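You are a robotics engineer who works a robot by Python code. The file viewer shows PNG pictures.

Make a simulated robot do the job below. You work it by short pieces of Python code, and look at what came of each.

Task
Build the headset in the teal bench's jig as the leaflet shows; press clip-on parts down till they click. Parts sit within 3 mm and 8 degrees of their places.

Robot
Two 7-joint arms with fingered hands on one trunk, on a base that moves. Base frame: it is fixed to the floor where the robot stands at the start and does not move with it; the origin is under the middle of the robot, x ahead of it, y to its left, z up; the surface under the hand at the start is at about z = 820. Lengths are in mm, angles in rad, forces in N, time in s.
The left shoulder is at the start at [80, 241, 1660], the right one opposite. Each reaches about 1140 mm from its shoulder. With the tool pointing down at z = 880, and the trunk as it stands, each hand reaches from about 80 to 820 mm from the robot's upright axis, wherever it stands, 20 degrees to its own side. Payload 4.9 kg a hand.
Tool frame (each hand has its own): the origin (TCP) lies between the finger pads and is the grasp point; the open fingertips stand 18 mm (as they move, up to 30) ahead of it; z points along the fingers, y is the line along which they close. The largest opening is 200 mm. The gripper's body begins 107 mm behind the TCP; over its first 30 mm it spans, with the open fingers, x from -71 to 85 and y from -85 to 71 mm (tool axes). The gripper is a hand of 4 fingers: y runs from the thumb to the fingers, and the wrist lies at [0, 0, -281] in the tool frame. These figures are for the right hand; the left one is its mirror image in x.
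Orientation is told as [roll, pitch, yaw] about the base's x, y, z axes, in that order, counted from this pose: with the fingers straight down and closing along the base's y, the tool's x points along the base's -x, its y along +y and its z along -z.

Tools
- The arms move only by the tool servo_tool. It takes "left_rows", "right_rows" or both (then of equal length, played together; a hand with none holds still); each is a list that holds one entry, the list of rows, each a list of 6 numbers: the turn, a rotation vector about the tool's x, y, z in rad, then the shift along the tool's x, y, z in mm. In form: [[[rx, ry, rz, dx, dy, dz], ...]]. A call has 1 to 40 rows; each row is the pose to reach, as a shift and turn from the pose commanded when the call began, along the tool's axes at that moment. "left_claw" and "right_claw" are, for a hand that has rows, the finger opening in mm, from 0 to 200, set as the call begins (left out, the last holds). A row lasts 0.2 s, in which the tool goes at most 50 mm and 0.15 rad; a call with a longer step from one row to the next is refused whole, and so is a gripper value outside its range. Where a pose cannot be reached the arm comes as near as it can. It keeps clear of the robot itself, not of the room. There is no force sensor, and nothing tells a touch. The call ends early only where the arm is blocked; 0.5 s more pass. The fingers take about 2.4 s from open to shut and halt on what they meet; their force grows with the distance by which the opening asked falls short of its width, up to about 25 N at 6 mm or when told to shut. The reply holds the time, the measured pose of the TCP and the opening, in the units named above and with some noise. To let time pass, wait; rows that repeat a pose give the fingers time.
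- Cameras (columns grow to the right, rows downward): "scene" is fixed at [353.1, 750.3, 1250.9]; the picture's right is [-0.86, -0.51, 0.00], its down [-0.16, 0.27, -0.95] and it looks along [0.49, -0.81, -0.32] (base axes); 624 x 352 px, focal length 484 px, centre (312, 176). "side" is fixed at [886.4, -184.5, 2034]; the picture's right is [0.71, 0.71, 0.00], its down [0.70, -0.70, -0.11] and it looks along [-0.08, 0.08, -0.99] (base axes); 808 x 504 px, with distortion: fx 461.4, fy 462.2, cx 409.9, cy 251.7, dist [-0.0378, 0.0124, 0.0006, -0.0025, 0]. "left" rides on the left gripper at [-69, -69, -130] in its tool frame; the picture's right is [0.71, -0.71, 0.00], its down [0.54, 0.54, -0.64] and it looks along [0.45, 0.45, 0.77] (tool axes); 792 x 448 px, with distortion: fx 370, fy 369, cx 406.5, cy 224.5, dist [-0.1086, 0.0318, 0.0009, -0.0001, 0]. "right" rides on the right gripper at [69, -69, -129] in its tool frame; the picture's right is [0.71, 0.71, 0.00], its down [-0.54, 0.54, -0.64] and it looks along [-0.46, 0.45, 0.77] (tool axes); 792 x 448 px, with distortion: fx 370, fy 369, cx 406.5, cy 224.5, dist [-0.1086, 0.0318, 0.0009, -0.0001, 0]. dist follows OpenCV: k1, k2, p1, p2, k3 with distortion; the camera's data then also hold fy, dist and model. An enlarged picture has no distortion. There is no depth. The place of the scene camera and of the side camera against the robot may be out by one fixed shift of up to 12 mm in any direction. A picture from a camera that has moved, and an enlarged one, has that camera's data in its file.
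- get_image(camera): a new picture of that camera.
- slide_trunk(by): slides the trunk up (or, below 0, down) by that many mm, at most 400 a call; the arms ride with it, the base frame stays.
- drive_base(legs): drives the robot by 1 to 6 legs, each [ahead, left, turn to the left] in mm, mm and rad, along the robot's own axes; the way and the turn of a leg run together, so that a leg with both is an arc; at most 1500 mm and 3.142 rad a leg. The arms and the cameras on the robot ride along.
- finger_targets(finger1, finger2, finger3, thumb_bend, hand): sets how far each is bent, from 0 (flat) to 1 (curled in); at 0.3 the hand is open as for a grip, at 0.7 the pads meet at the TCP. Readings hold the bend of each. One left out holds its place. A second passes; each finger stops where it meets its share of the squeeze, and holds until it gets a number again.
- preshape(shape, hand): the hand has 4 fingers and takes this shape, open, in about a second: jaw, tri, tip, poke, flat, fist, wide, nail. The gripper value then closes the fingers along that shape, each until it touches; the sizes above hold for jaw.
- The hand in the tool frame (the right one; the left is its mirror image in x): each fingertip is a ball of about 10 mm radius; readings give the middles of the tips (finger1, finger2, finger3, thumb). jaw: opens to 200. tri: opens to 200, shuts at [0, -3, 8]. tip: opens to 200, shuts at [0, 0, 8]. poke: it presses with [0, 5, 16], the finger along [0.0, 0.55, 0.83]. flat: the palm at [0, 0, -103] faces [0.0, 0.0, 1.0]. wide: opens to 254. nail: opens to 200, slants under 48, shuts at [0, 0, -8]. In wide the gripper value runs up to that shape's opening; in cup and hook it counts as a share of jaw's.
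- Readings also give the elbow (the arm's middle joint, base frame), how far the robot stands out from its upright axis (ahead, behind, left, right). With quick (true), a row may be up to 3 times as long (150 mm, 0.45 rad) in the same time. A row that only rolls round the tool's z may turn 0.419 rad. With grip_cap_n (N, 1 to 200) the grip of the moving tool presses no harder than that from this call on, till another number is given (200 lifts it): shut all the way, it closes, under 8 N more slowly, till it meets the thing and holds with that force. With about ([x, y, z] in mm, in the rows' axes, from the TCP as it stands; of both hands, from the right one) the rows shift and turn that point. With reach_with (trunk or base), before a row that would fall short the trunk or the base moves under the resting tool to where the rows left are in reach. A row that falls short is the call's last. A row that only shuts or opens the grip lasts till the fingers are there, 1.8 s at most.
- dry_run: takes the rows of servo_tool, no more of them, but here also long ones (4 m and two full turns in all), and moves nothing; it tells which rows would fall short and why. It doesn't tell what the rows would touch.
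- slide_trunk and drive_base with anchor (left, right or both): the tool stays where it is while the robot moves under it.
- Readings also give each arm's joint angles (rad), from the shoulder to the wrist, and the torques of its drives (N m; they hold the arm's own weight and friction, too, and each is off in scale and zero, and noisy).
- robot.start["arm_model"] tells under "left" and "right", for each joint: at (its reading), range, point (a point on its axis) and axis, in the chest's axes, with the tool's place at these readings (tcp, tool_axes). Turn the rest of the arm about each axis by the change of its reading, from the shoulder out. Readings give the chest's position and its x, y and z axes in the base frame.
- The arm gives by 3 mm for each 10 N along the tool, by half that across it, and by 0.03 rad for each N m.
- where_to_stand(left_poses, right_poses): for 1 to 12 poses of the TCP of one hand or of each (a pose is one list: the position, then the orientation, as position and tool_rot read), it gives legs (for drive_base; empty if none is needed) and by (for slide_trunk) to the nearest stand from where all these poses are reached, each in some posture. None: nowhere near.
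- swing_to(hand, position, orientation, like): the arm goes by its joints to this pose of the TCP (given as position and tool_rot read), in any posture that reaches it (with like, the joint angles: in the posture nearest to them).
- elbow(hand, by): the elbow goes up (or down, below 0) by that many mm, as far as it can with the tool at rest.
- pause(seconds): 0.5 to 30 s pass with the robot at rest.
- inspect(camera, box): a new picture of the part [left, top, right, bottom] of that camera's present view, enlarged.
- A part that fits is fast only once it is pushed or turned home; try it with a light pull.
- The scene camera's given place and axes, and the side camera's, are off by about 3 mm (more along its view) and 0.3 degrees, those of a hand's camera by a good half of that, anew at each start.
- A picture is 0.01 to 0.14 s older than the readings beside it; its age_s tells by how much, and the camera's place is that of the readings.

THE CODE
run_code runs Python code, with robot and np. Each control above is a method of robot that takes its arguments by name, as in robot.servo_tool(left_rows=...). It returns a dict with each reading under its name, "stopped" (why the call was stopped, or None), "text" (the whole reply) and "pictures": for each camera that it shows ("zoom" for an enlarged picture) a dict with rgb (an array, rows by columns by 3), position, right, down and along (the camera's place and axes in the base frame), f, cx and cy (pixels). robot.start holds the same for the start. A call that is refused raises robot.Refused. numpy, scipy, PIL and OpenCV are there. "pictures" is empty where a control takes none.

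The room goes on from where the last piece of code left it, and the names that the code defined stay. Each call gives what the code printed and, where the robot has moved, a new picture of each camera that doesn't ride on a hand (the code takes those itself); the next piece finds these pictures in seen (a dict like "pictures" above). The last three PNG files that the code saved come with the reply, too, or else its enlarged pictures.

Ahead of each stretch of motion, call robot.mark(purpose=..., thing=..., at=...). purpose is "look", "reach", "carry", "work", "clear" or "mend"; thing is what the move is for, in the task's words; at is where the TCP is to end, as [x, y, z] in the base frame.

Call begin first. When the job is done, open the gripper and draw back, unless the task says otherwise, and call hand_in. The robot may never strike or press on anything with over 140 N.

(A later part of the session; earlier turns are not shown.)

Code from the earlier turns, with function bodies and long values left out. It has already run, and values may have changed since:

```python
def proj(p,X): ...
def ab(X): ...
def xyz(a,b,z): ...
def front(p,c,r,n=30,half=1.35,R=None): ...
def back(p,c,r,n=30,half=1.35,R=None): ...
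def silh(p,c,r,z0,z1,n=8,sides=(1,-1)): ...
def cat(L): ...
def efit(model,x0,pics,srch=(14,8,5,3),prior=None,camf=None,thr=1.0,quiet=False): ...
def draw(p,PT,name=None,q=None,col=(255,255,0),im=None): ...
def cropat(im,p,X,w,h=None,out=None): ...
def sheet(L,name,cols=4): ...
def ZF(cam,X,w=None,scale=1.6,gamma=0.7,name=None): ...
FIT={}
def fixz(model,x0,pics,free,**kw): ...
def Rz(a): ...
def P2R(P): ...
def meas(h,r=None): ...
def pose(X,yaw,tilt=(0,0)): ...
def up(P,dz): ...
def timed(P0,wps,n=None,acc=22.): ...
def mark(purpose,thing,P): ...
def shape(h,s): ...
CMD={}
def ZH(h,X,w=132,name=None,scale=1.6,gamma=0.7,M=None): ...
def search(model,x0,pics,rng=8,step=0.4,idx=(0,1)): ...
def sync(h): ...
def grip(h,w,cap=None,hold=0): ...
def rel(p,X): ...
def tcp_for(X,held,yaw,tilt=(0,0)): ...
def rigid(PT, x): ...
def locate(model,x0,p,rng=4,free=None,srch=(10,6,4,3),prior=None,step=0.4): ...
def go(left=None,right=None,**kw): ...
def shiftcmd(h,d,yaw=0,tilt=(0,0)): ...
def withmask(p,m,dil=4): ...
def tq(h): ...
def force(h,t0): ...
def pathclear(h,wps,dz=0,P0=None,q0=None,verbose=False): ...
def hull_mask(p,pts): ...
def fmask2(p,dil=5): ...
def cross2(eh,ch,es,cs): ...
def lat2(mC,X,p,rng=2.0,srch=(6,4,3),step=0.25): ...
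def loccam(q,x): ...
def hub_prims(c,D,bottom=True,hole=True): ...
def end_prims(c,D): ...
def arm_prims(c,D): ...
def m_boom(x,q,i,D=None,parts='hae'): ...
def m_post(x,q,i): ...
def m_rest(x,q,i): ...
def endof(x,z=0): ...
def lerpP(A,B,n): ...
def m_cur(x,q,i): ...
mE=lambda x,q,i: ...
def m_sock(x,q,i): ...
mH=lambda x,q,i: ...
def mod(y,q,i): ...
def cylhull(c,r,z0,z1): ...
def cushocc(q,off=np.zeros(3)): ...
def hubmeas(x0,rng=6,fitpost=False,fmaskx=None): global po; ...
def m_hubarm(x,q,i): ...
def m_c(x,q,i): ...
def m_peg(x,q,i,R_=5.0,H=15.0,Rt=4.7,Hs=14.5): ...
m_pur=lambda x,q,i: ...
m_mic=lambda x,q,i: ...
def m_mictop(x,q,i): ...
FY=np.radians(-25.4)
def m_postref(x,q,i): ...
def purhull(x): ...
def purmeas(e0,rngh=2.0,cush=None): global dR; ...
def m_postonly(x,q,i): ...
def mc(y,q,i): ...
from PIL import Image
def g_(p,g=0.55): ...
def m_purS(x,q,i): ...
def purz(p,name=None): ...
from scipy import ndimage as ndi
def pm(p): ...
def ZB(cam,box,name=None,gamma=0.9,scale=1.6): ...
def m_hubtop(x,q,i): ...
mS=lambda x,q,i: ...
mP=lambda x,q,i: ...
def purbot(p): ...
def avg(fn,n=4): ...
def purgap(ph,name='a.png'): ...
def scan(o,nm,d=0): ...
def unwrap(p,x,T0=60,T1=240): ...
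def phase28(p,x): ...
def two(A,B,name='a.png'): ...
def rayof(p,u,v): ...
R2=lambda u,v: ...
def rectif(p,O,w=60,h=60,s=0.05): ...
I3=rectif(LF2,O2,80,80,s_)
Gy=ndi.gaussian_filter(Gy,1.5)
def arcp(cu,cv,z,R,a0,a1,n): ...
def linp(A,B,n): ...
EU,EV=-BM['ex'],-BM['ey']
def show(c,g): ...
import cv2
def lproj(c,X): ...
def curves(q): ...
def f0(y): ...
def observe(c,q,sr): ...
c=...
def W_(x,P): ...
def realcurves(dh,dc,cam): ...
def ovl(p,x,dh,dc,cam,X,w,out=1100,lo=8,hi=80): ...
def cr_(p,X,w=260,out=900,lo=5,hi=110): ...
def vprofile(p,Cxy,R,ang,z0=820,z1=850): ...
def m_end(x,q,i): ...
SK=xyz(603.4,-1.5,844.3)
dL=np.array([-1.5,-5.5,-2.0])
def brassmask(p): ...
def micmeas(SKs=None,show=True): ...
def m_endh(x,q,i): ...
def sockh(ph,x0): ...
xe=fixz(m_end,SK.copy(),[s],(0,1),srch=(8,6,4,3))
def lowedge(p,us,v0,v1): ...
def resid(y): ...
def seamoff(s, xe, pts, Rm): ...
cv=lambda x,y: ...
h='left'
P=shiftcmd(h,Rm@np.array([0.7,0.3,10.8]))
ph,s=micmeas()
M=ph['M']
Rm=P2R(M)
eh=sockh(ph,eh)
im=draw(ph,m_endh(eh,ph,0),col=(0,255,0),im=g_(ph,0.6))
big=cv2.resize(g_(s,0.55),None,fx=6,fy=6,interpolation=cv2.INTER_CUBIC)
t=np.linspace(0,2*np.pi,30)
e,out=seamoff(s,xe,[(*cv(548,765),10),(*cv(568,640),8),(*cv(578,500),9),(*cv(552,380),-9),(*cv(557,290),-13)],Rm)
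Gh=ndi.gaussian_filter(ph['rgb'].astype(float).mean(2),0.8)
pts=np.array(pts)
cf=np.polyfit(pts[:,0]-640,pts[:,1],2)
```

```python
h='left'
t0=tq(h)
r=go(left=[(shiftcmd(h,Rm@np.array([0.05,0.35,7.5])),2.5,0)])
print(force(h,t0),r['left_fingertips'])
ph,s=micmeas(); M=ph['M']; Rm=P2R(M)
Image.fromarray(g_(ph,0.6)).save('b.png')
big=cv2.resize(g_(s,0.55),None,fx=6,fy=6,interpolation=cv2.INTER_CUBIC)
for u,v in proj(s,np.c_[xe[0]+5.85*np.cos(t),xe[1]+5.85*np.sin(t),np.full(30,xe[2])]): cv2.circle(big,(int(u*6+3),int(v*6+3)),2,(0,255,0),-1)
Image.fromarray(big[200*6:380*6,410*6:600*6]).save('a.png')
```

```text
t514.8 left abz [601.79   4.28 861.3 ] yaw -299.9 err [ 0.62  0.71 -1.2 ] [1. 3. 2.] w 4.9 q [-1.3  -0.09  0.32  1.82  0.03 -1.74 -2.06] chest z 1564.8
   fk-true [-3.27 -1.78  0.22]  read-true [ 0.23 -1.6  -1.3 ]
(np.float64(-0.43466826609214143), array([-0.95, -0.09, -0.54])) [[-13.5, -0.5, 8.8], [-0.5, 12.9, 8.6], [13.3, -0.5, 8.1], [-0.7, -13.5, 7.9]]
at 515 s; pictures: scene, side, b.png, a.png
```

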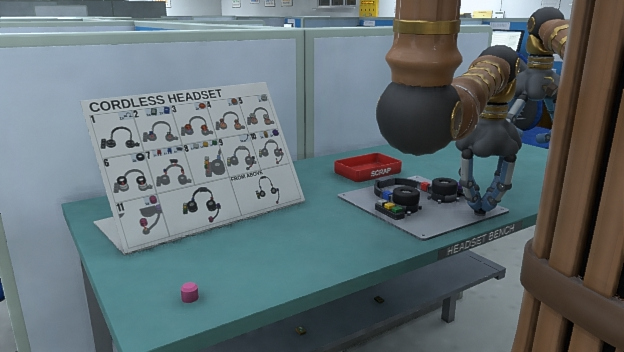

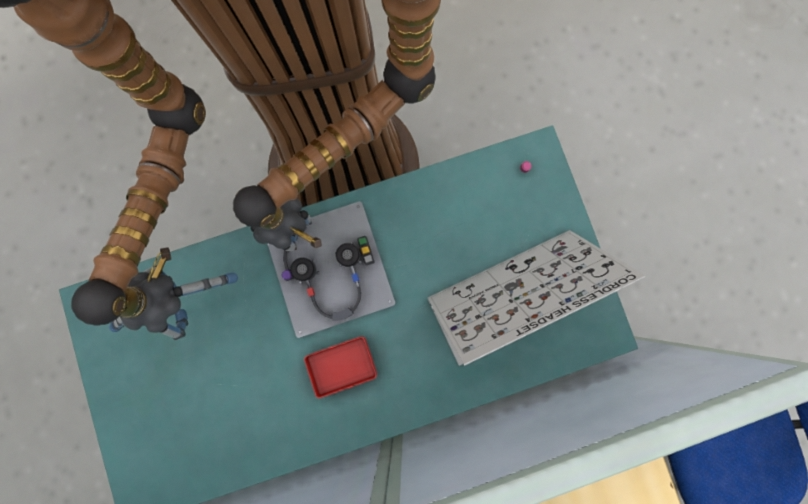

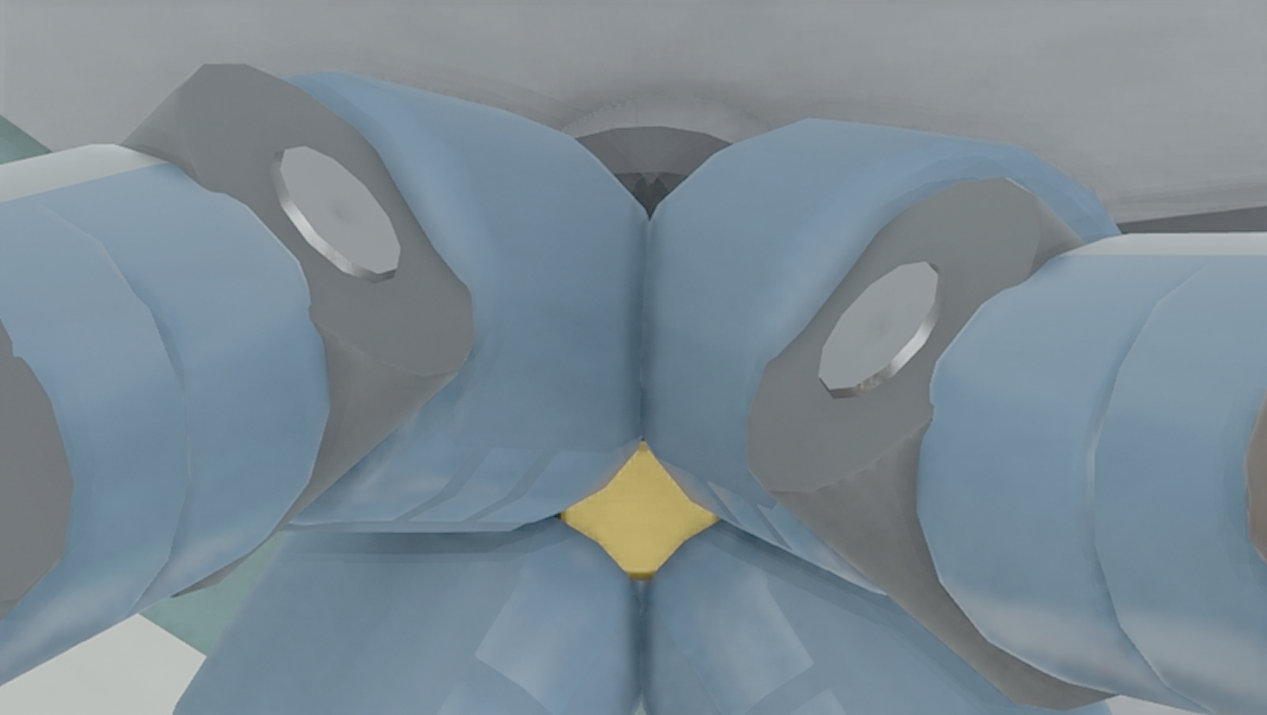

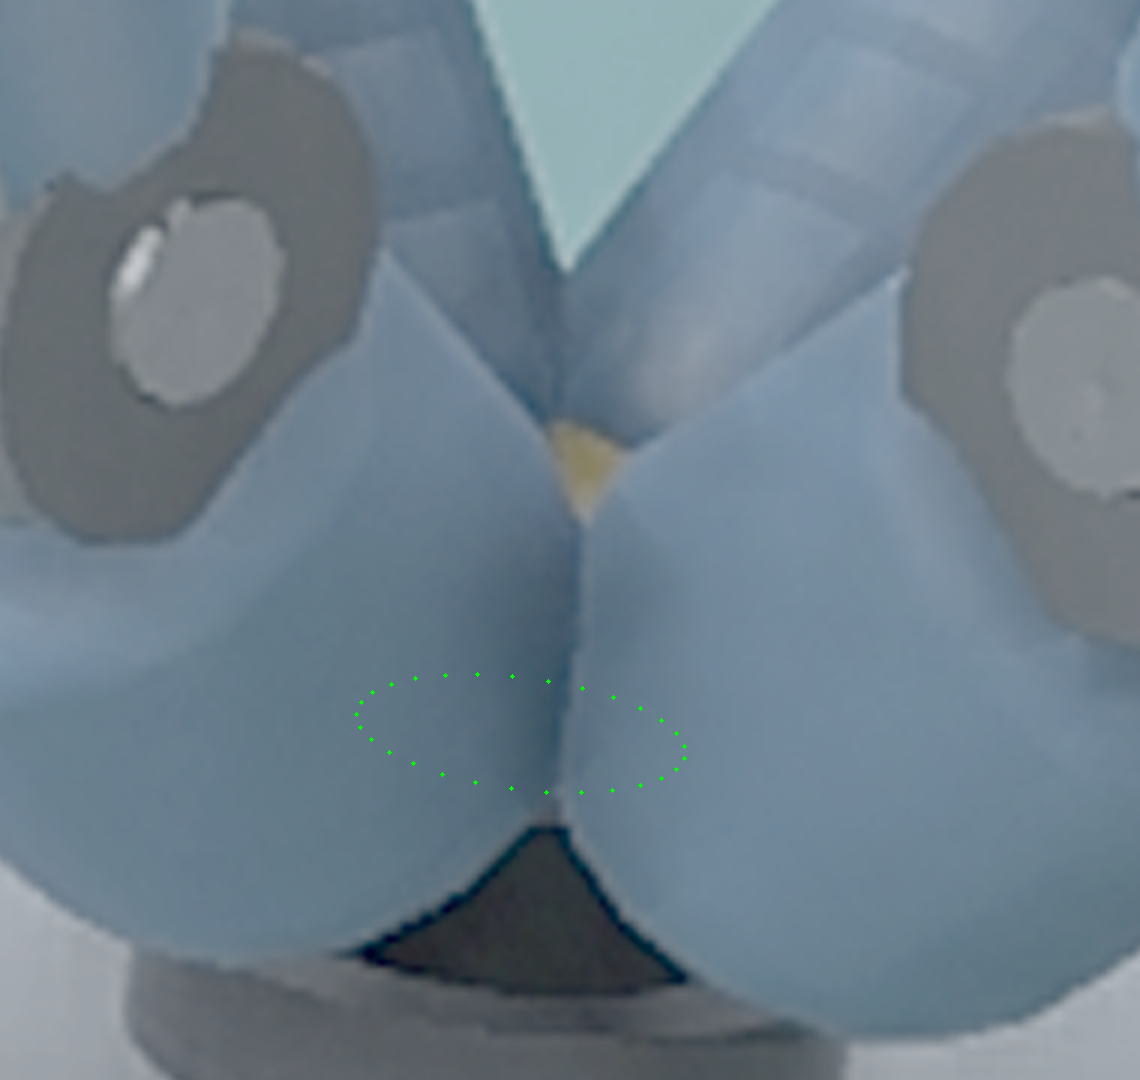

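```python
h='left'
Pu=up(CMD[h],42)
mark('clear','brass microphone',Pu)
grip(h,22,cap=200)
ph,s=micmeas(); M=ph['M']; Rm=P2R(M)
Image.fromarray(g_(ph,0.6)).save('b.png')
big=cv2.resize(g_(s,0.55),None,fx=4,fy=4,interpolation=cv2.INTER_CUBIC)
Image.fromarray(big[170*4:400*4,360*4:650*4]).save('a.png')
```

```text
t516.0 left abz [602.06   4.41 860.9 ] yaw -299.9 err [ 0.92  0.71 -1.6 ] [1. 3. 2.] w 21.4 q [-1.3  -0.09  0.32  1.82  0.03 -1.73 -2.06] chest z 1564.7
   fk-true [-3.3  -2.47  0.12]  read-true [ 0.5  -1.47 -1.7 ]
[[-19.9, 0.5, 8.1], [0.1, 20.7, 9.1], [20.2, -0.4, 8.3], [0.4, -21.1, 8.1]]
at 516 s; pictures: scene, side, b.png, a.png
```

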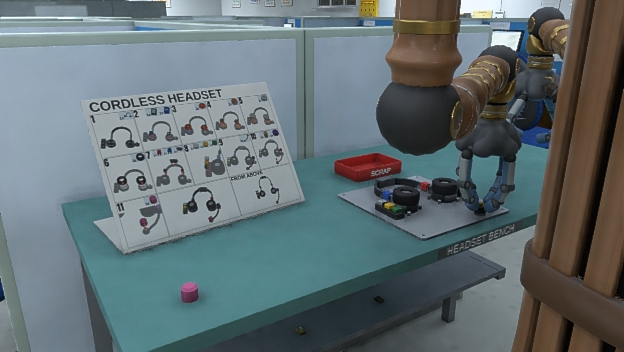

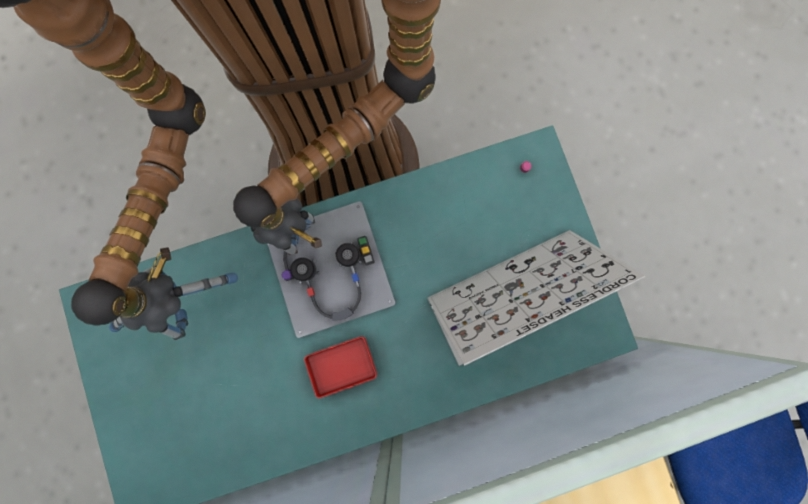

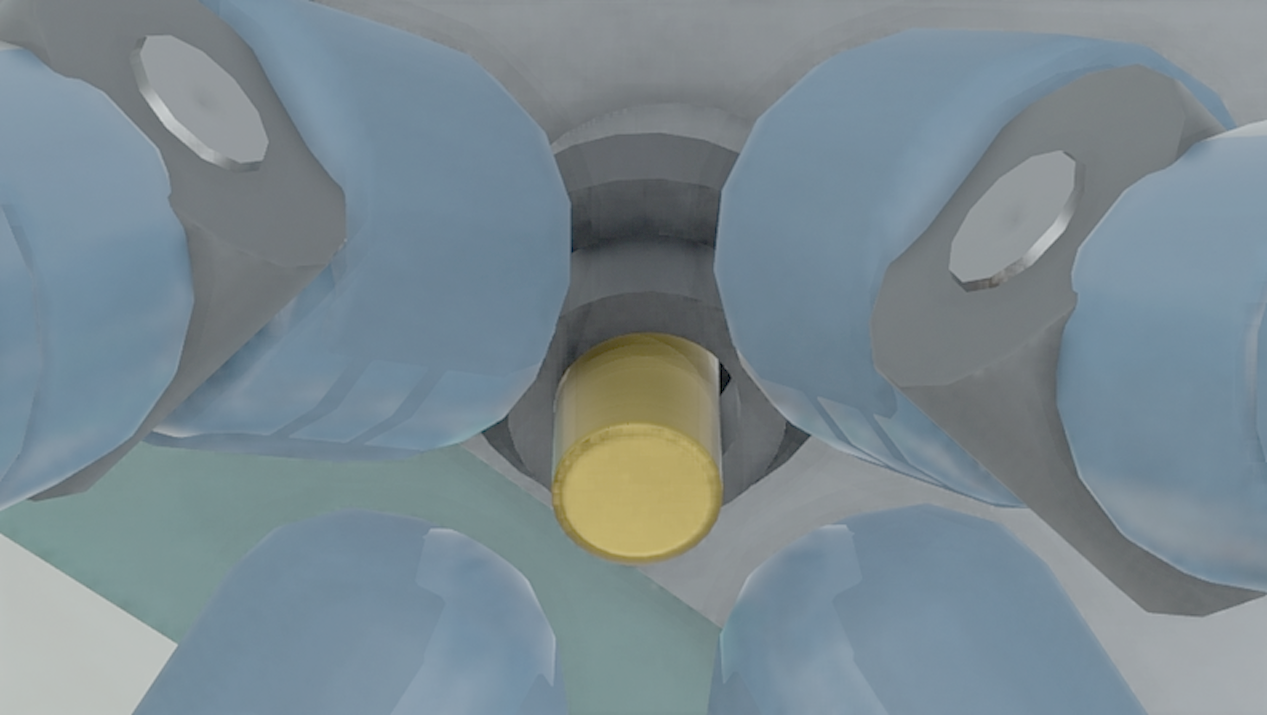

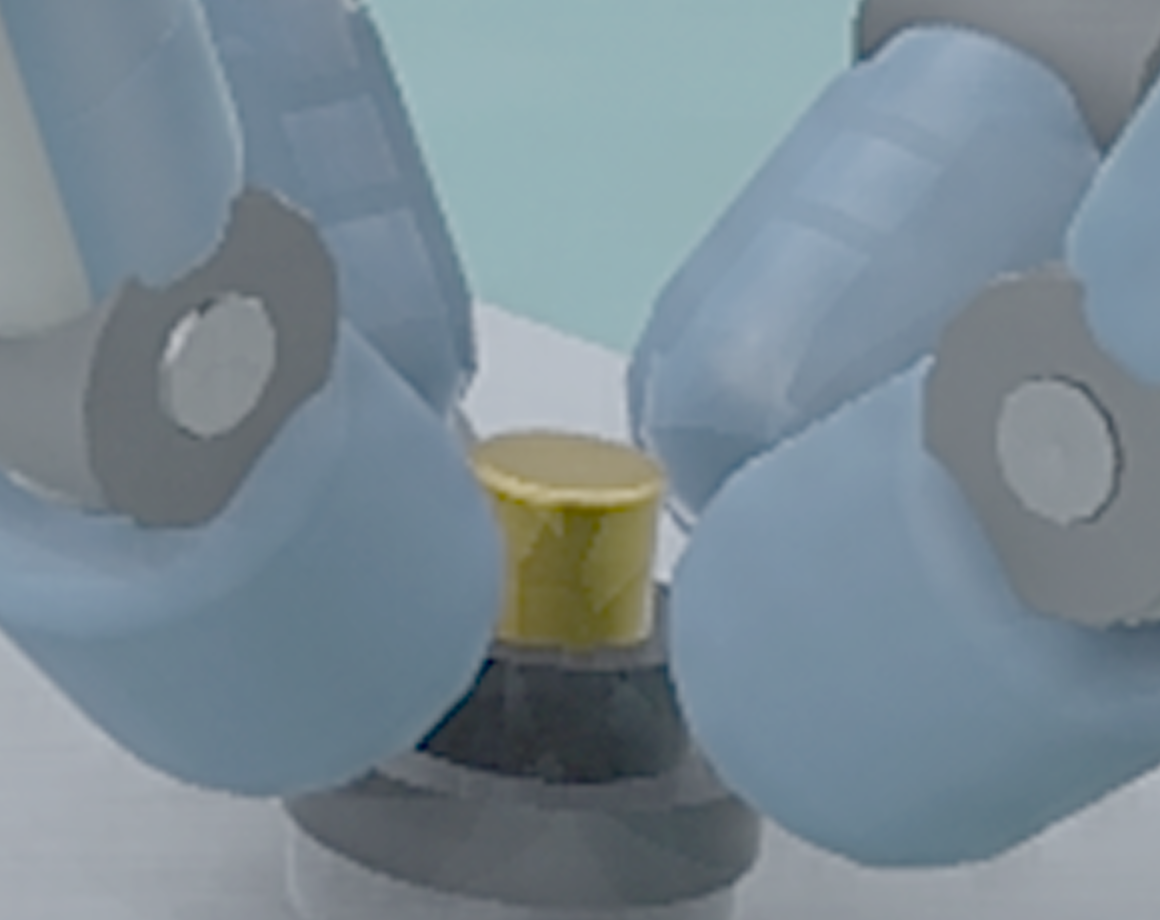

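```python
def micstate(ph,s,name='a.png',x0=None):
    xe_=fixz(m_end,xe.copy(),[fmask2(s)],(0,1),srch=(6,4,3))
    mt=lambda x,q,i: rigid(cat([back(loccam(q,np.r_[x[:3],0,0,0]),np.array([0,0,-0.15]),4.95,16,1.2),silh(loccam(q,np.r_[x[:3],0,0,0]),np.zeros(3),5.1,-7,-1,8)]),np.r_[x[:3],0,0,0])
    xs=lat2(mt,xe_+[0,0,8.5],s,rng=2.0,srch=(4,3,2))
    def m_ring(x,q,i):
        xx=np.r_[x[:3]-[0,0,12.08],0,0,0]; c=loccam(q,xx); z=lambda t:np.array([0,0,t])
        return rigid(cat([front(c,z(12.08),5.85,10,0.8),front(c,z(12.0),8.94,14,0.6),back(c,z(12.0),8.94,24,1.5),front(c,z(5.1),12.94,20,0.9)]),xx)
    xh=lat2(mt,eh+[0,0,8.5],ph,rng=2.5,srch=(8,6,4,3))
    eh_=lat2(m_ring,eh,withmask(fmask2(ph),hull_mask(ph,cylhull(xh,5.1,xh[2]-6,xh[2])),3),rng=2.0)
    e,gap=cross2(xh[:3]-eh_[:3],xh[:3]-ph['position'],xs[:3]-xe_[:3],xs[:3]-s['position'])
    print('mic top - rim',e,'gap',round(gap,2),'| scene only',xs-xe_,'rel',rel(ph,xh))
    i1=draw(ph,m_ring(eh_,ph,0),col=(0,255,0),im=draw(ph,mt(xh,ph,0),col=(255,0,0)))
    big=cv2.resize(g_(s,0.6),None,fx=5,fy=5,interpolation=cv2.INTER_CUBIC)
    for P,col in ((mt(xs,s,1),(255,0,0)),(m_end(xe_,s,1),(0,255,0))):
        P=P[0] if isinstance(P,tuple) else P
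        for u,v in proj(s,np.array(P)[:,:3]): cv2.circle(big,(int(u*5+2.5),int(v*5+2.5)),2,col,-1)
    u,v=proj(s,xe_)[0]*5
    sheet([cropat(i1,ph,eh_,560,560,750),big[int(v-375):int(v+375),int(u-375):int(u+375)]],name,2)
    return e,xh,eh_
e_,xh,eh_=micstate(ph,s)
# leaflet
for hm in (8,9,9.5,10):
    U=lproj(c,arcp(EU,EV,12.08+hm,5.1,110,290,15)); print(hm,np.round(ndi.map_coordinates(Gy,[U[:,1],U[:,0]],order=1)[[1,2,3,4,-5,-4,-3,-2]].mean(),3))
im=np.clip((I3-15)*2.4,0,255).astype(np.uint8)[1180:1420,690:910]; im=cv2.resize(im,None,fx=4,fy=4,interpolation=cv2.INTER_CUBIC)
for hm,col in ((8,(0,0,255)),(9,(0,255,0))):
    for u,v in lproj(c,arcp(EU,EV,12.08+hm,5.1,0,360,30)): cv2.circle(im,(int((u-690)*4+2),int((v-1180)*4+2)),3,col,-1)
Image.fromarray(im).save('b.png')
```

```text
fit n=33 med=0.27 px inl=0.73
  fit n=15 med=0.11 px inl=1.00
  fit n=28 med=0.69 px inl=0.82
  fit n=41 med=0.82 px inl=0.80
mic top - rim [-0.22  0.47  9.81] gap 0.57 | scene only [-0.26 -0.59  9.61] rel [ 0.34 -0.29  9.77]
8 4.066
9 4.041
9.5 4.214
10 4.353
at 516 s; pictures: a.png, b.png
```

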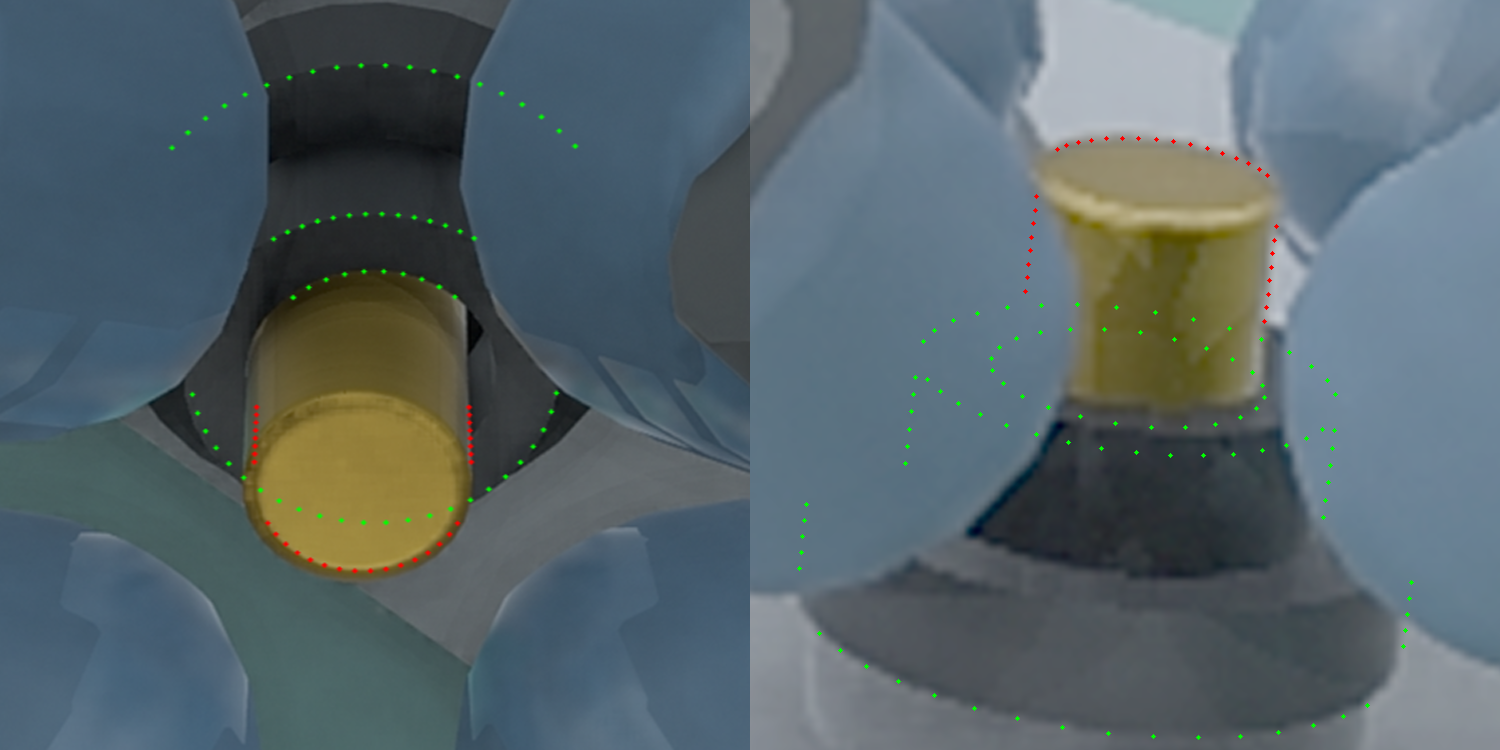

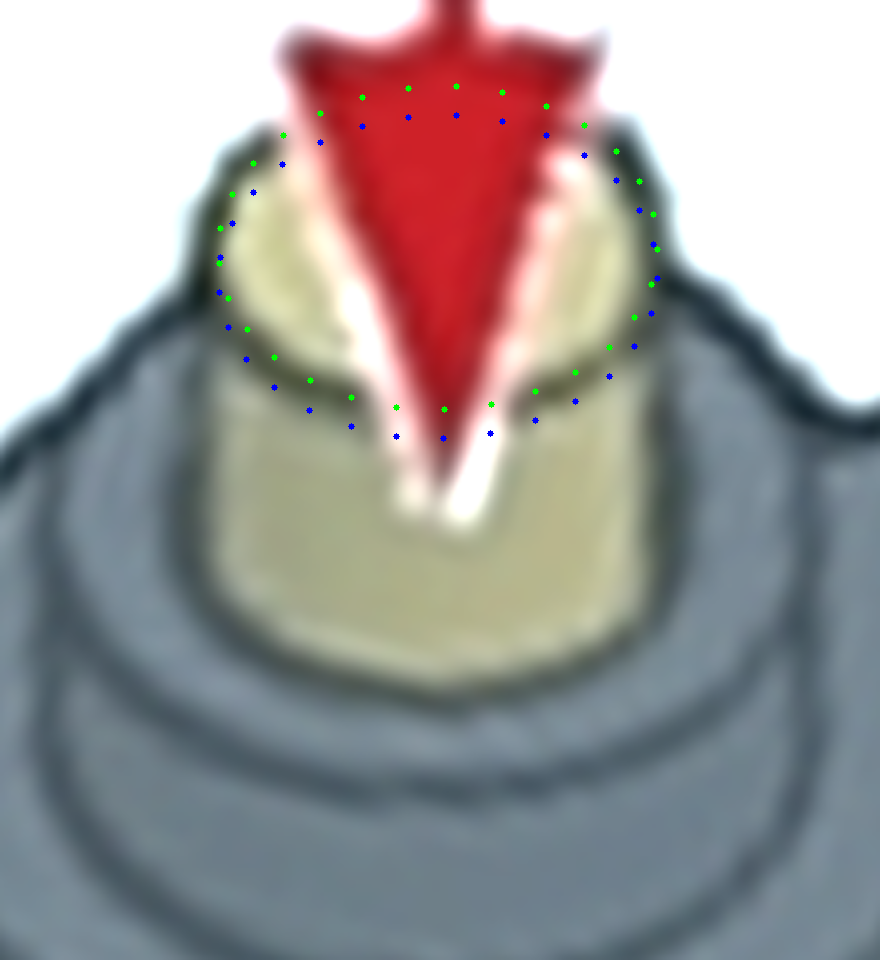

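```python
PK=np.array(FIT['pink'][:3]); PK[2]=820
sp=avg(lambda:ZF('scene',PK+[0,0,12],w=104),3); dp=avg(lambda:ZF('side',PK+[0,0,12]),3)
m_pink=lambda x,q,i:m_peg(x,q,i,12.92,22.95,8.96,18.9)
xk=efit(lambda y,q,i:m_pink(np.r_[y,0,0,0],q,i),PK,[sp,dp],srch=(14,8,5,3)); print(ab(xk))
sheet([cropat(draw(q_,m_pink(np.r_[xk,0,0,0],q_,0)),q_,xk+[0,0,12],w,w,600) for q_,w in ((sp,300),(dp,200))],'a.png',2)
sync('left'); sync('right')
HP=pose(np.r_[xk[:2],890]-np.r_[dL[:2],0],np.radians(-215))
wl=[(up(CMD['left'],38),20,10),(pose(xyz(612,120,915),np.radians(-292)),42,40),(pose(xyz(630,540,915),np.radians(-225)),48,40),(HP,30,0)]
HR=pose(xyz(603.5,3.5,905),np.radians(-112))
wr=[(pose(xyz(620,-60,915),np.radians(-112)),40,25),(HR,25,0)]
Ll=timed(CMD['left'],wl); n=len(Ll); Lr=timed(CMD['right'],wr,n); print(n)
for a_,b_ in zip(Ll,Lr): print(ab(a_[:3]).round(),round(np.degrees(a_[5])),ab(b_[:3]).round(),round(np.linalg.norm((a_-b_)[:2])))
pathclear('left',wl); pathclear('right',wr)
```

```text
fit n=144 med=0.41 px inl=0.97
[635.66 636.06 819.81]
18
[602.   4. 875.] -300 [ 700. -285.  934.] 306
[602.   6. 895.] -300 [ 696. -274.  933.] 295
[605.  38. 904.] -298 [ 690. -256.  932.] 306
[608.  79. 909.] -295 [ 682. -236.  930.] 323
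[612. 121. 914.] -291 [ 675. -215.  928.] 342
[614. 166. 915.] -285 [ 668. -195.  926.] 365
[616. 213. 915.] -277 [ 660. -174.  925.] 389
[618. 260. 915.] -270 [ 653. -153.  923.] 415
[620. 307. 915.] -262 [ 646. -133.  921.] 440
[622. 353. 915.] -255 [ 639. -112.  919.] 466
[624. 400. 915.] -247 [631. -92. 918.] 492
[626. 447. 915.] -240 [624. -72. 916.] 519
[628. 494. 915.] -232 [619. -54. 914.] 548
[630. 537. 913.] -226 [615. -39. 912.] 576
[631. 571. 907.] -222 [611. -26. 910.] 598
[633. 600. 900.] -219 [608. -13. 908.] 613
[634. 628. 893.] -216 [605.  -2. 906.] 630
[635. 642. 890.] -215 [604.   4. 905.] 639
18 rows {'fore': 320, 'wrist': 311, 'neck': 252, 'hand': 141, 'cam': 270, 'wall_hand': 512, 'wall_cam': 521, '-err': -0.0} q [-0.61 -0.77  0.93  2.03  0.59 -1.52 -1.76]
10 rows {'fore': 465, 'wrist': 456, 'neck': 406, 'hand': 310, 'cam': 431, 'wall_hand': 450, 'wall_cam': 571, '-err': -0.0} q [ 0.11 -0.43 -0.43  2.17 -0.18 -1.77  0.02]
at 516 s; pictures: a.png
```

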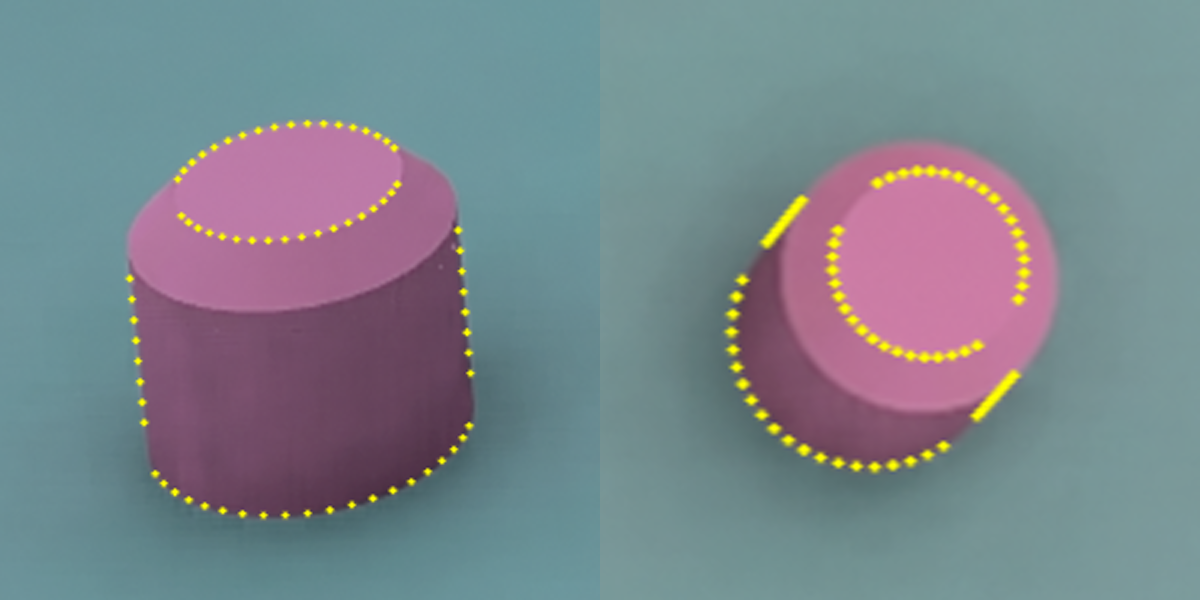

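```python
dR=np.array([-1,-5,-3.])
HR=tcp_for(SK+[0,0,8.4+12]-dR,np.array([0,-1.5,20.5]),np.radians(-112))
mark('reach','brass microphone',HR)
shape('right','poke'); sync('right')
wr=[(pose(xyz(615,-45,910),np.radians(-112)),40,20),(HR,15,0)]
r=go(left=wl,right=wr,lc=52,grip_cap_n=200)
print(r['left_fingertips'],r['right_fingertips'])
s=avg(lambda:ZF('scene',SK+[0,0,10],w=104),5)
pr_=ZH('right',SK-dR+[0,0,6],w=170,name='b.png',gamma=0.6)
big=cv2.resize(g_(s,0.55),None,fx=4,fy=4,interpolation=cv2.INTER_CUBIC)
Image.fromarray(big[170*4:400*4,360*4:650*4]).save('a.png')
pl_=ZH('left',xk+[0,0,12]-dL,w=200,name='c.png')
```

```text
t517.6 right abz [ 701.94 -290.38  934.6 ] yaw -112.0 err [ 0.1 -0.1  0.1] [0. 0. 0.] w 0.0 q [ 0.31 -0.08  0.02  2.    0.   -1.91 -0.56] chest z 1564.7
[[32.9, 0.1, -37.3], [0.6, 32.5, -36.2], [-32.3, -0.3, -38.4], [0.7, 1.8, 7.2]] [0.75, 0.75, 0.76, 0.83]
t522.3 left abz [635.35 642.1  890.3 ] yaw -215.0 err [0.91 0.05 0.3 ] [-5.  3. -1.] w 52.0 q [-0.65 -0.83  0.91  2.04  0.63 -1.48 -1.7 ] chest z 1565.6
t522.3 right abz [599.6    3.98 888.6 ] yaw -112.0 err [-3.37  2.16  0.4 ] [-2.  1.  1.] w 0.0 q [ 0.1  -0.45 -0.41  2.15 -0.18 -1.72  0.01] chest z 1565.6
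   fk-true [-4.44 -0.14 -1.27]  read-true [ 1.29 -1.02 -1.4 ]
   fk-true [-7.45  1.56 -2.9 ]  read-true [-5.35  1.1  -4.27]
[[-34.8, 0.9, 8.6], [-0.2, 36.6, 8.5], [34.7, -0.4, 8.2], [-1.1, -36.2, 7.9]] [[33.8, 0.5, -39.6], [-0.1, 34.0, -39.0], [-34.9, -0.2, -38.3], [0.3, 0.1, 8.5]]
at 522 s; pictures: scene, side, b.png, a.png, c.png
```

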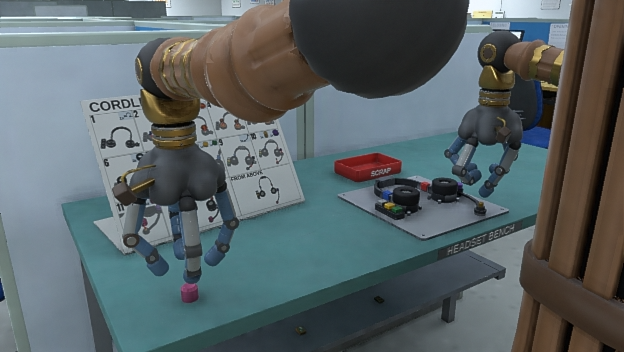

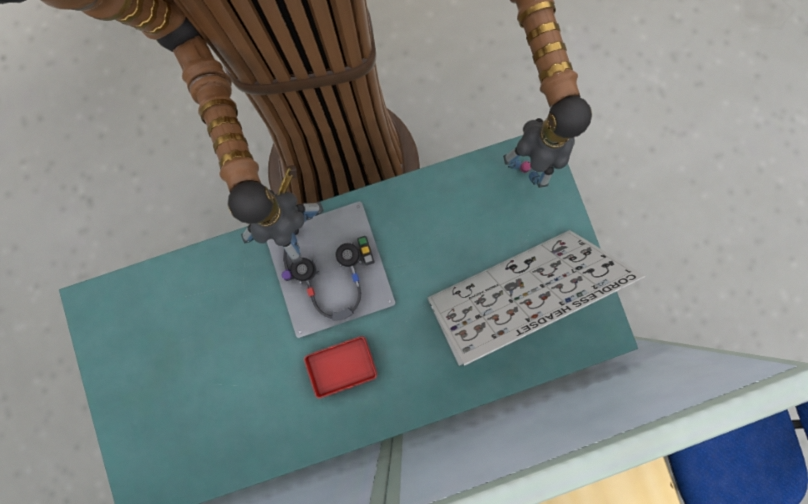

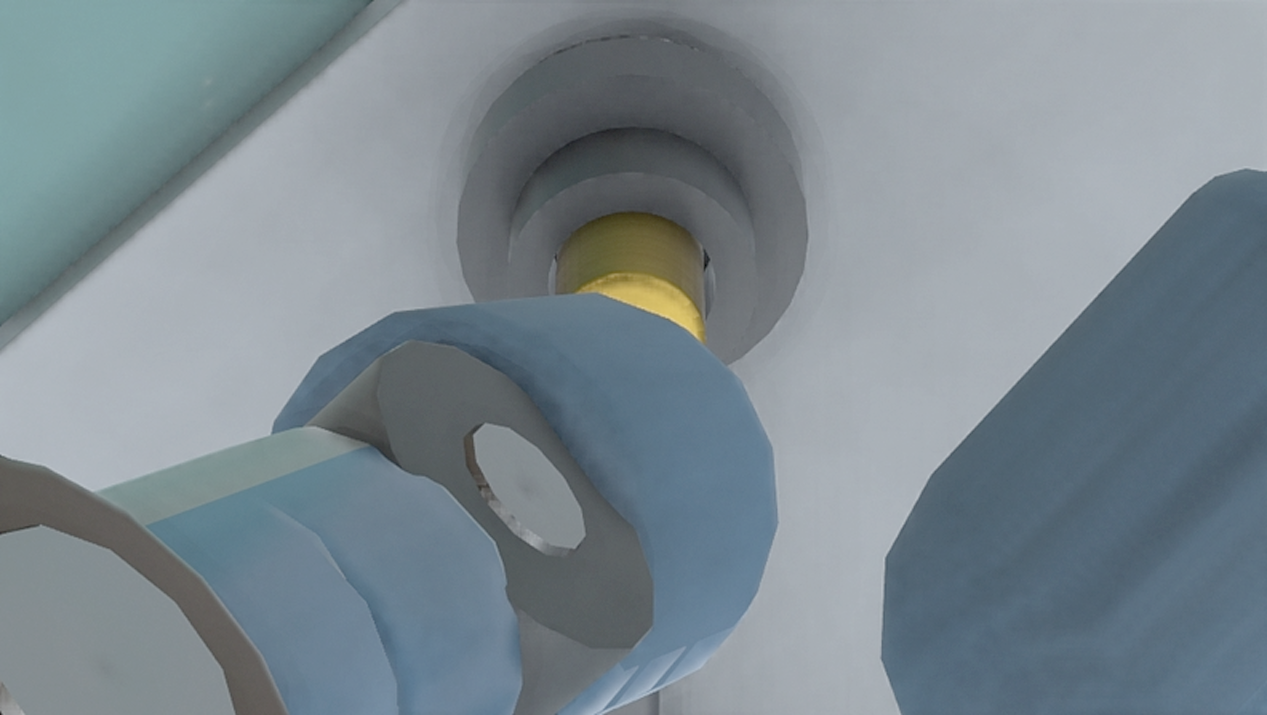

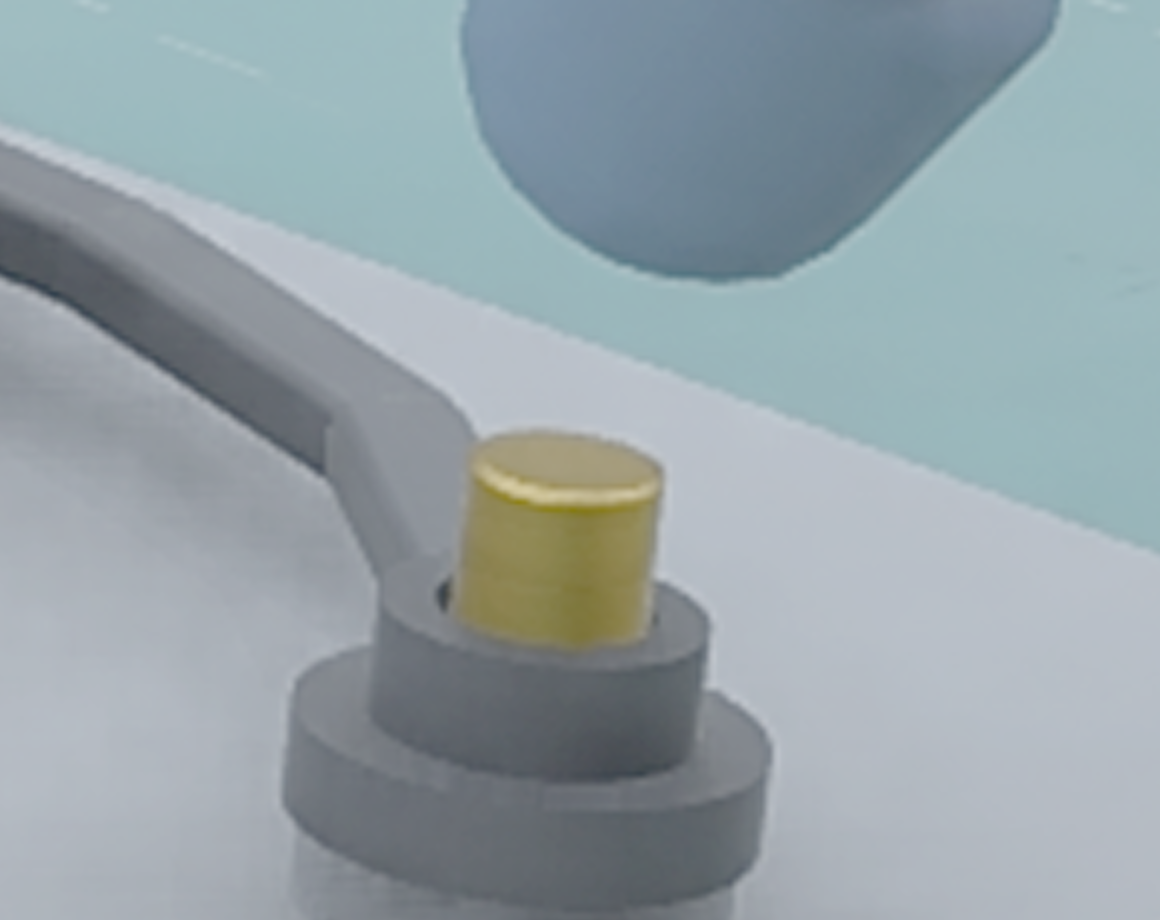

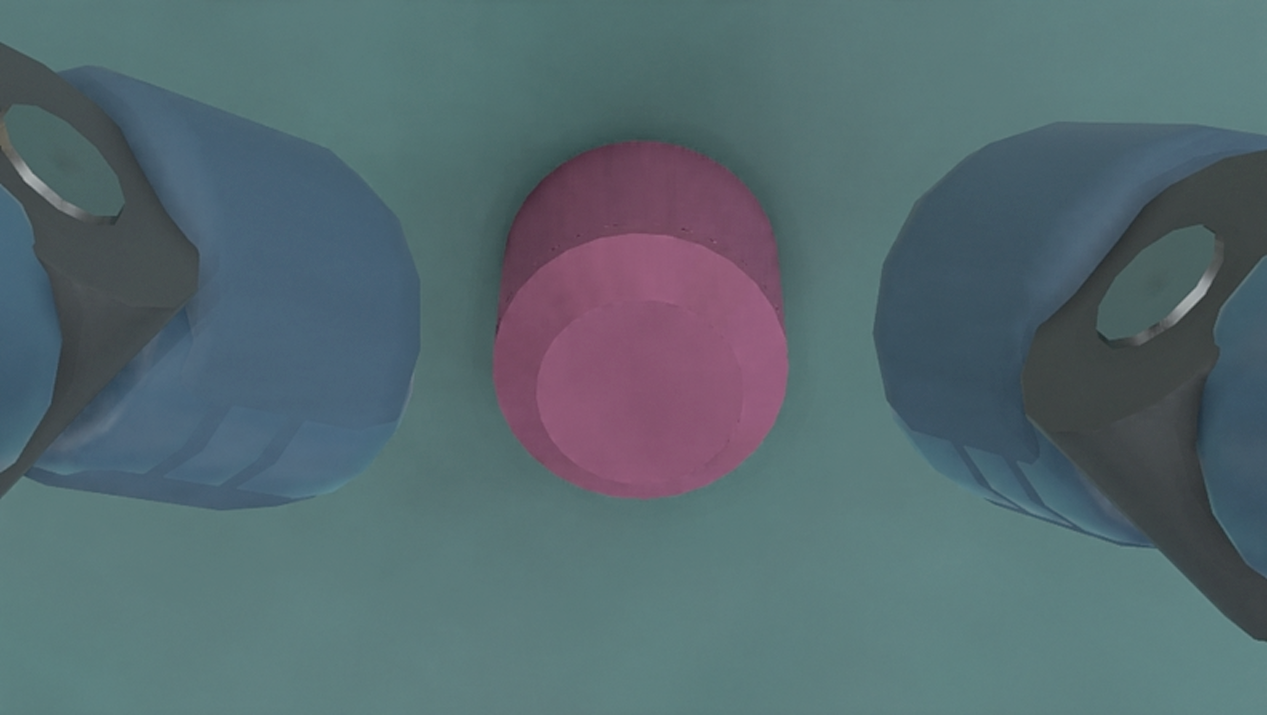

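```python
mt=lambda x,q,i: rigid(cat([back(loccam(q,np.r_[x[:3],0,0,0]),np.array([0,0,-0.15]),4.95,16,1.2),silh(loccam(q,np.r_[x[:3],0,0,0]),np.zeros(3),5.1,-6.5,-1,8)]),np.r_[x[:3],0,0,0])
def m_end2(x,q,i):
    xx=np.r_[x[:3]-[0,0,12.08],0,0,0]; c=loccam(q,xx); z=lambda t:np.array([0,0,t])
    return rigid(cat([front(c,z(12.08),5.85,10,0.7),front(c,z(12.0),8.94,16,1.3),silh(c,z(0),8.94,6,11.5,6),silh(c,z(0),12.94,0.5,4.6,5),front(c,z(5.12),8.94,12,1.0),front(c,z(5.1),12.94,16,1.2)]),xx)
def mich(s):
    e=lat2(m_end2,xe.copy(),s,rng=3,srch=(4,3,2)); m=lat2(mt,e+[0,0,8.4],fmask2(s),rng=1.5,srch=(4,3,2)); d=np.array(s['position'])-e; d/=np.linalg.norm(d); v=m-e; dh=np.r_[d[:2],0]/np.linalg.norm(d[:2]); v=v-d*(v@dh)/(d@dh)
    print('socket',ab(e),'mic top-rim (no depth offset)',v); return e,m
e_,m_=mich(s)
def m_endr(x,q,i):
    xx=np.r_[x[:3]-[0,0,12.08],0,0,0]; c=loccam(q,xx); z=lambda t:np.array([0,0,t])
    return rigid(cat([front(c,z(12.08),5.85,14,1.0),front(c,z(12.0),8.94,24,1.6),front(c,z(5.12),8.94,14,0.9),silh(c,z(0),12.94,0.5,4.6,5),front(c,z(0.1),12.94,20,1.3)]),xx)
er=search(m_endr,SK-dR,[fmask2(pr_)],rng=6,step=0.4); er=efit(m_endr,er,[fmask2(pr_)],srch=(8,6,4,3)); print('socket rel',rel(pr_,er),ab(er))
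mr=lambda x,q,i: rigid(cat([front(loccam(q,np.r_[x[:3],0,0,0]),np.array([0,0,-0.4]),5.1,16,1.3),silh(loccam(q,np.r_[x[:3],0,0,0]),np.zeros(3),5.1,-5,-1,8)]),np.r_[x[:3],0,0,0])
mm=lat2(mr,er+[0,0,8.4],fmask2(pr_),rng=1.5); 
e3,gap=cross2(mm-er,mm-pr_['position'],m_-e_,m_-s['position']); print('mic top - rim',Rz(FY).T@e3,gap,'rel',rel(pr_,er+e3))
draw(pr_,m_endr(er,pr_,0),'b.png',col=(0,255,0),im=draw(pr_,mr(mm,pr_,0),col=(255,0,0)))
```

```text
fit n=74 med=0.18 px inl=1.00
  fit n=32 med=0.09 px inl=1.00
socket [604.09  -1.65 844.28] mic top-rim (no depth offset) [-0.35 -0.06  8.94]
  fit n=65 med=0.61 px inl=0.89
socket rel [ 0.49  1.34 43.12] [600.9    4.48 845.48]
  fit n=22 med=0.42 px inl=0.91
mic top - rim [-0.73  0.47  9.25] 0.06953979472603651 rel [ 0.98  0.64 33.88]
at 522 s; pictures: b.png
```

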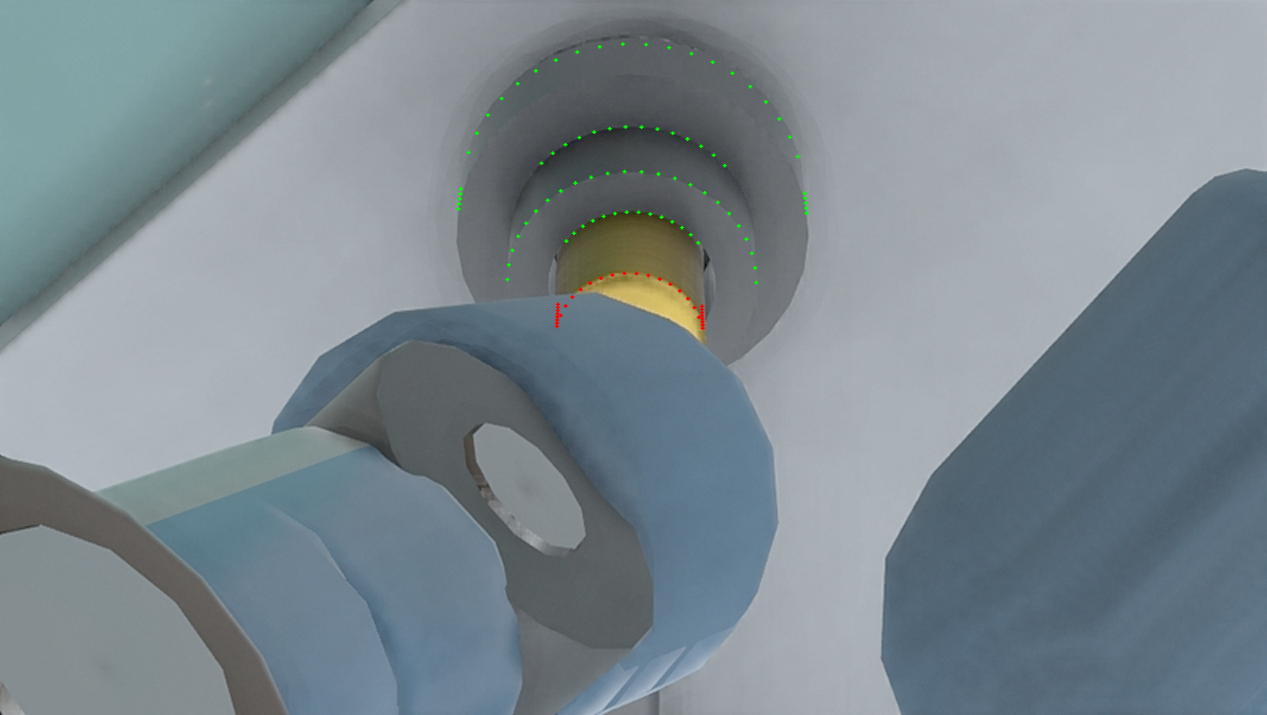

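```python
xp=locate(m_pink,np.r_[xk-dL,0,0,0],fmask2(pl_),rng=6,free=(0,1,2)); print('pink rel',rel(pl_,xp[:3]),ab(xp[:3]))
sL=avg(lambda:ZF('scene',xk+[0,0,35],w=104),2)
draw(pl_,m_pink(xp,pl_,0),'c.png')
xp2=locate(m_pink,np.r_[xk[:2]-dL[:2],822,0,0,0],fmask2(pl_),rng=6,free=(0,1)); print('pink rel (z fixed)',rel(pl_,xp2[:3]),ab(xp2[:3]))
```

```text
fit n=66 med=0.36 px inl=0.94
pink rel [-1.97 -2.06 69.22] [633.65 644.03 821.07]
  fit n=65 med=0.54 px inl=0.80
pink rel (z fixed) [-2.24 -2.33 68.29] [633.43 644.35 822.  ]
at 522 s; pictures: c.png
```

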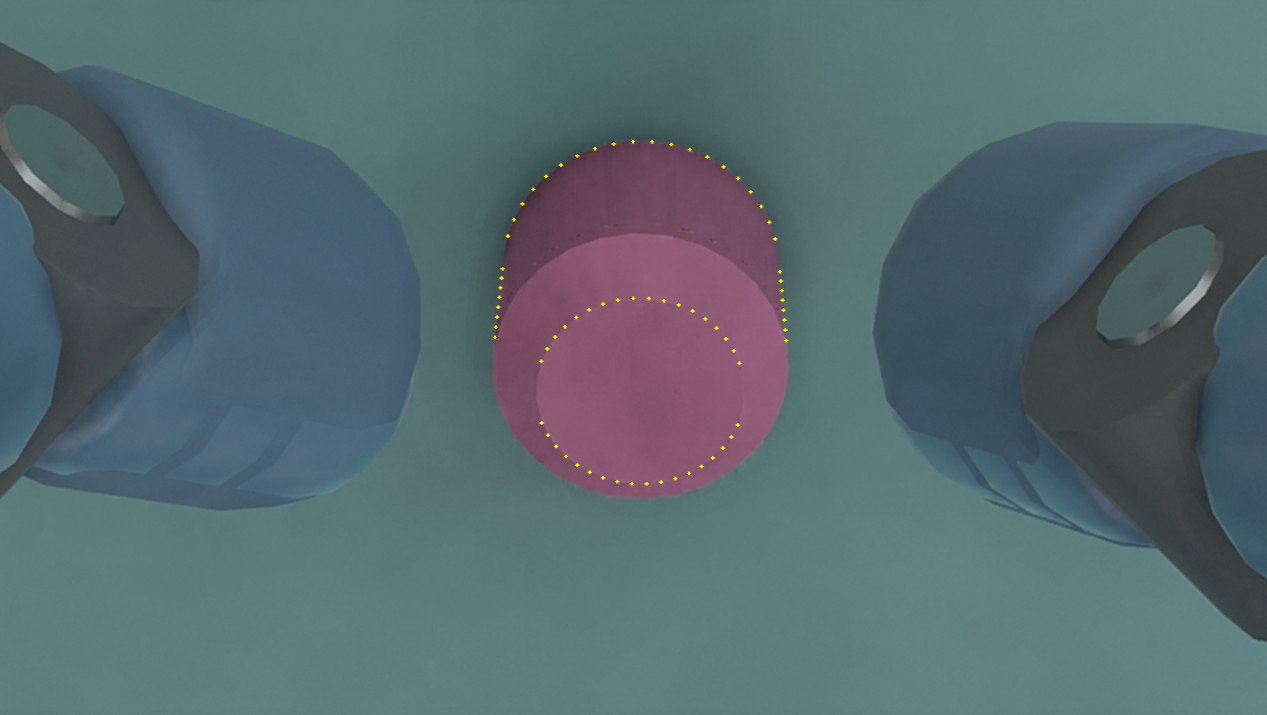

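```python
RmL=P2R(meas('left')); RmR=P2R(meas('right'))
PLg=shiftcmd('left',RmL@np.array([-2.0,-2.1,44.5]))
P1=shiftcmd('right',RmR@np.array([0.7,1.8,11.0])); P2=up(P1,-14.5); P2[:3]+=RmR@np.array([0,-1.0,0])
mark('work','brass microphone',P2)
t0=tq('right'); s0_=s
r=go(left=[(up(PLg,14),10,3),(PLg,4,0)],right=[(P1,5,1),(P2,3.5,0)],hold=1,grip_cap_n=200)
print(force('right',t0),r['right_fingertips'])
s=avg(lambda:ZF('scene',SK+[0,0,10],w=104),4)
def big2(A,B,box,k=4,name='a.png'):
    Image.fromarray(np.hstack([cv2.resize(g_(q_,0.55)[box[1]:box[3],box[0]:box[2]],None,fx=k,fy=k,interpolation=cv2.INTER_CUBIC) for q_ in (A,B)])).save(name)
big2(s0_,s,(400,200,620,420))
pl_=ZH('left',xp[:3]+[0,0,12],w=220,name='c.png')
xp=locate(m_pink,xp,fmask2(pl_),rng=4,free=(0,1,2)); print('pink rel',rel(pl_,xp[:3]),ab(xp[:3]))
```

```text
t525.1 left abz [633.08 645.11 847.2 ] yaw -215.0 err [0.79 1.1  1.71] [-6.  2. -1.] w 52.0 q [-0.65 -0.79  0.88  1.94  0.59 -1.4  -1.73] chest z 1565.1
t525.1 right abz [602.29   5.08 871.4 ] yaw -111.9 err [-1.46  1.63  8.7 ] [-5. -4.  2.] w 0.0 q [ 0.09 -0.45 -0.4   2.1  -0.17 -1.67  0.01] chest z 1565.1
   fk-true [-3.43 -0.73 -0.12]  read-true [ 0.72 -0.13  0.01]
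   fk-true [-8.57  1.46  5.03]  read-true [-3.41  1.47  4.03]
(np.float64(-19.616895232110714), array([  3.53,  -0.45, -21.76])) [[33.8, 0.5, -39.6], [-0.1, 34.0, -39.0], [-34.9, -0.2, -38.3], [0.0, 3.0, 5.5]]
  fit n=72 med=0.41 px inl=0.99
pink rel [-1.14  0.13 25.97] [631.97 644.99 821.23]
at 525 s; pictures: scene, side, a.png, c.png
```

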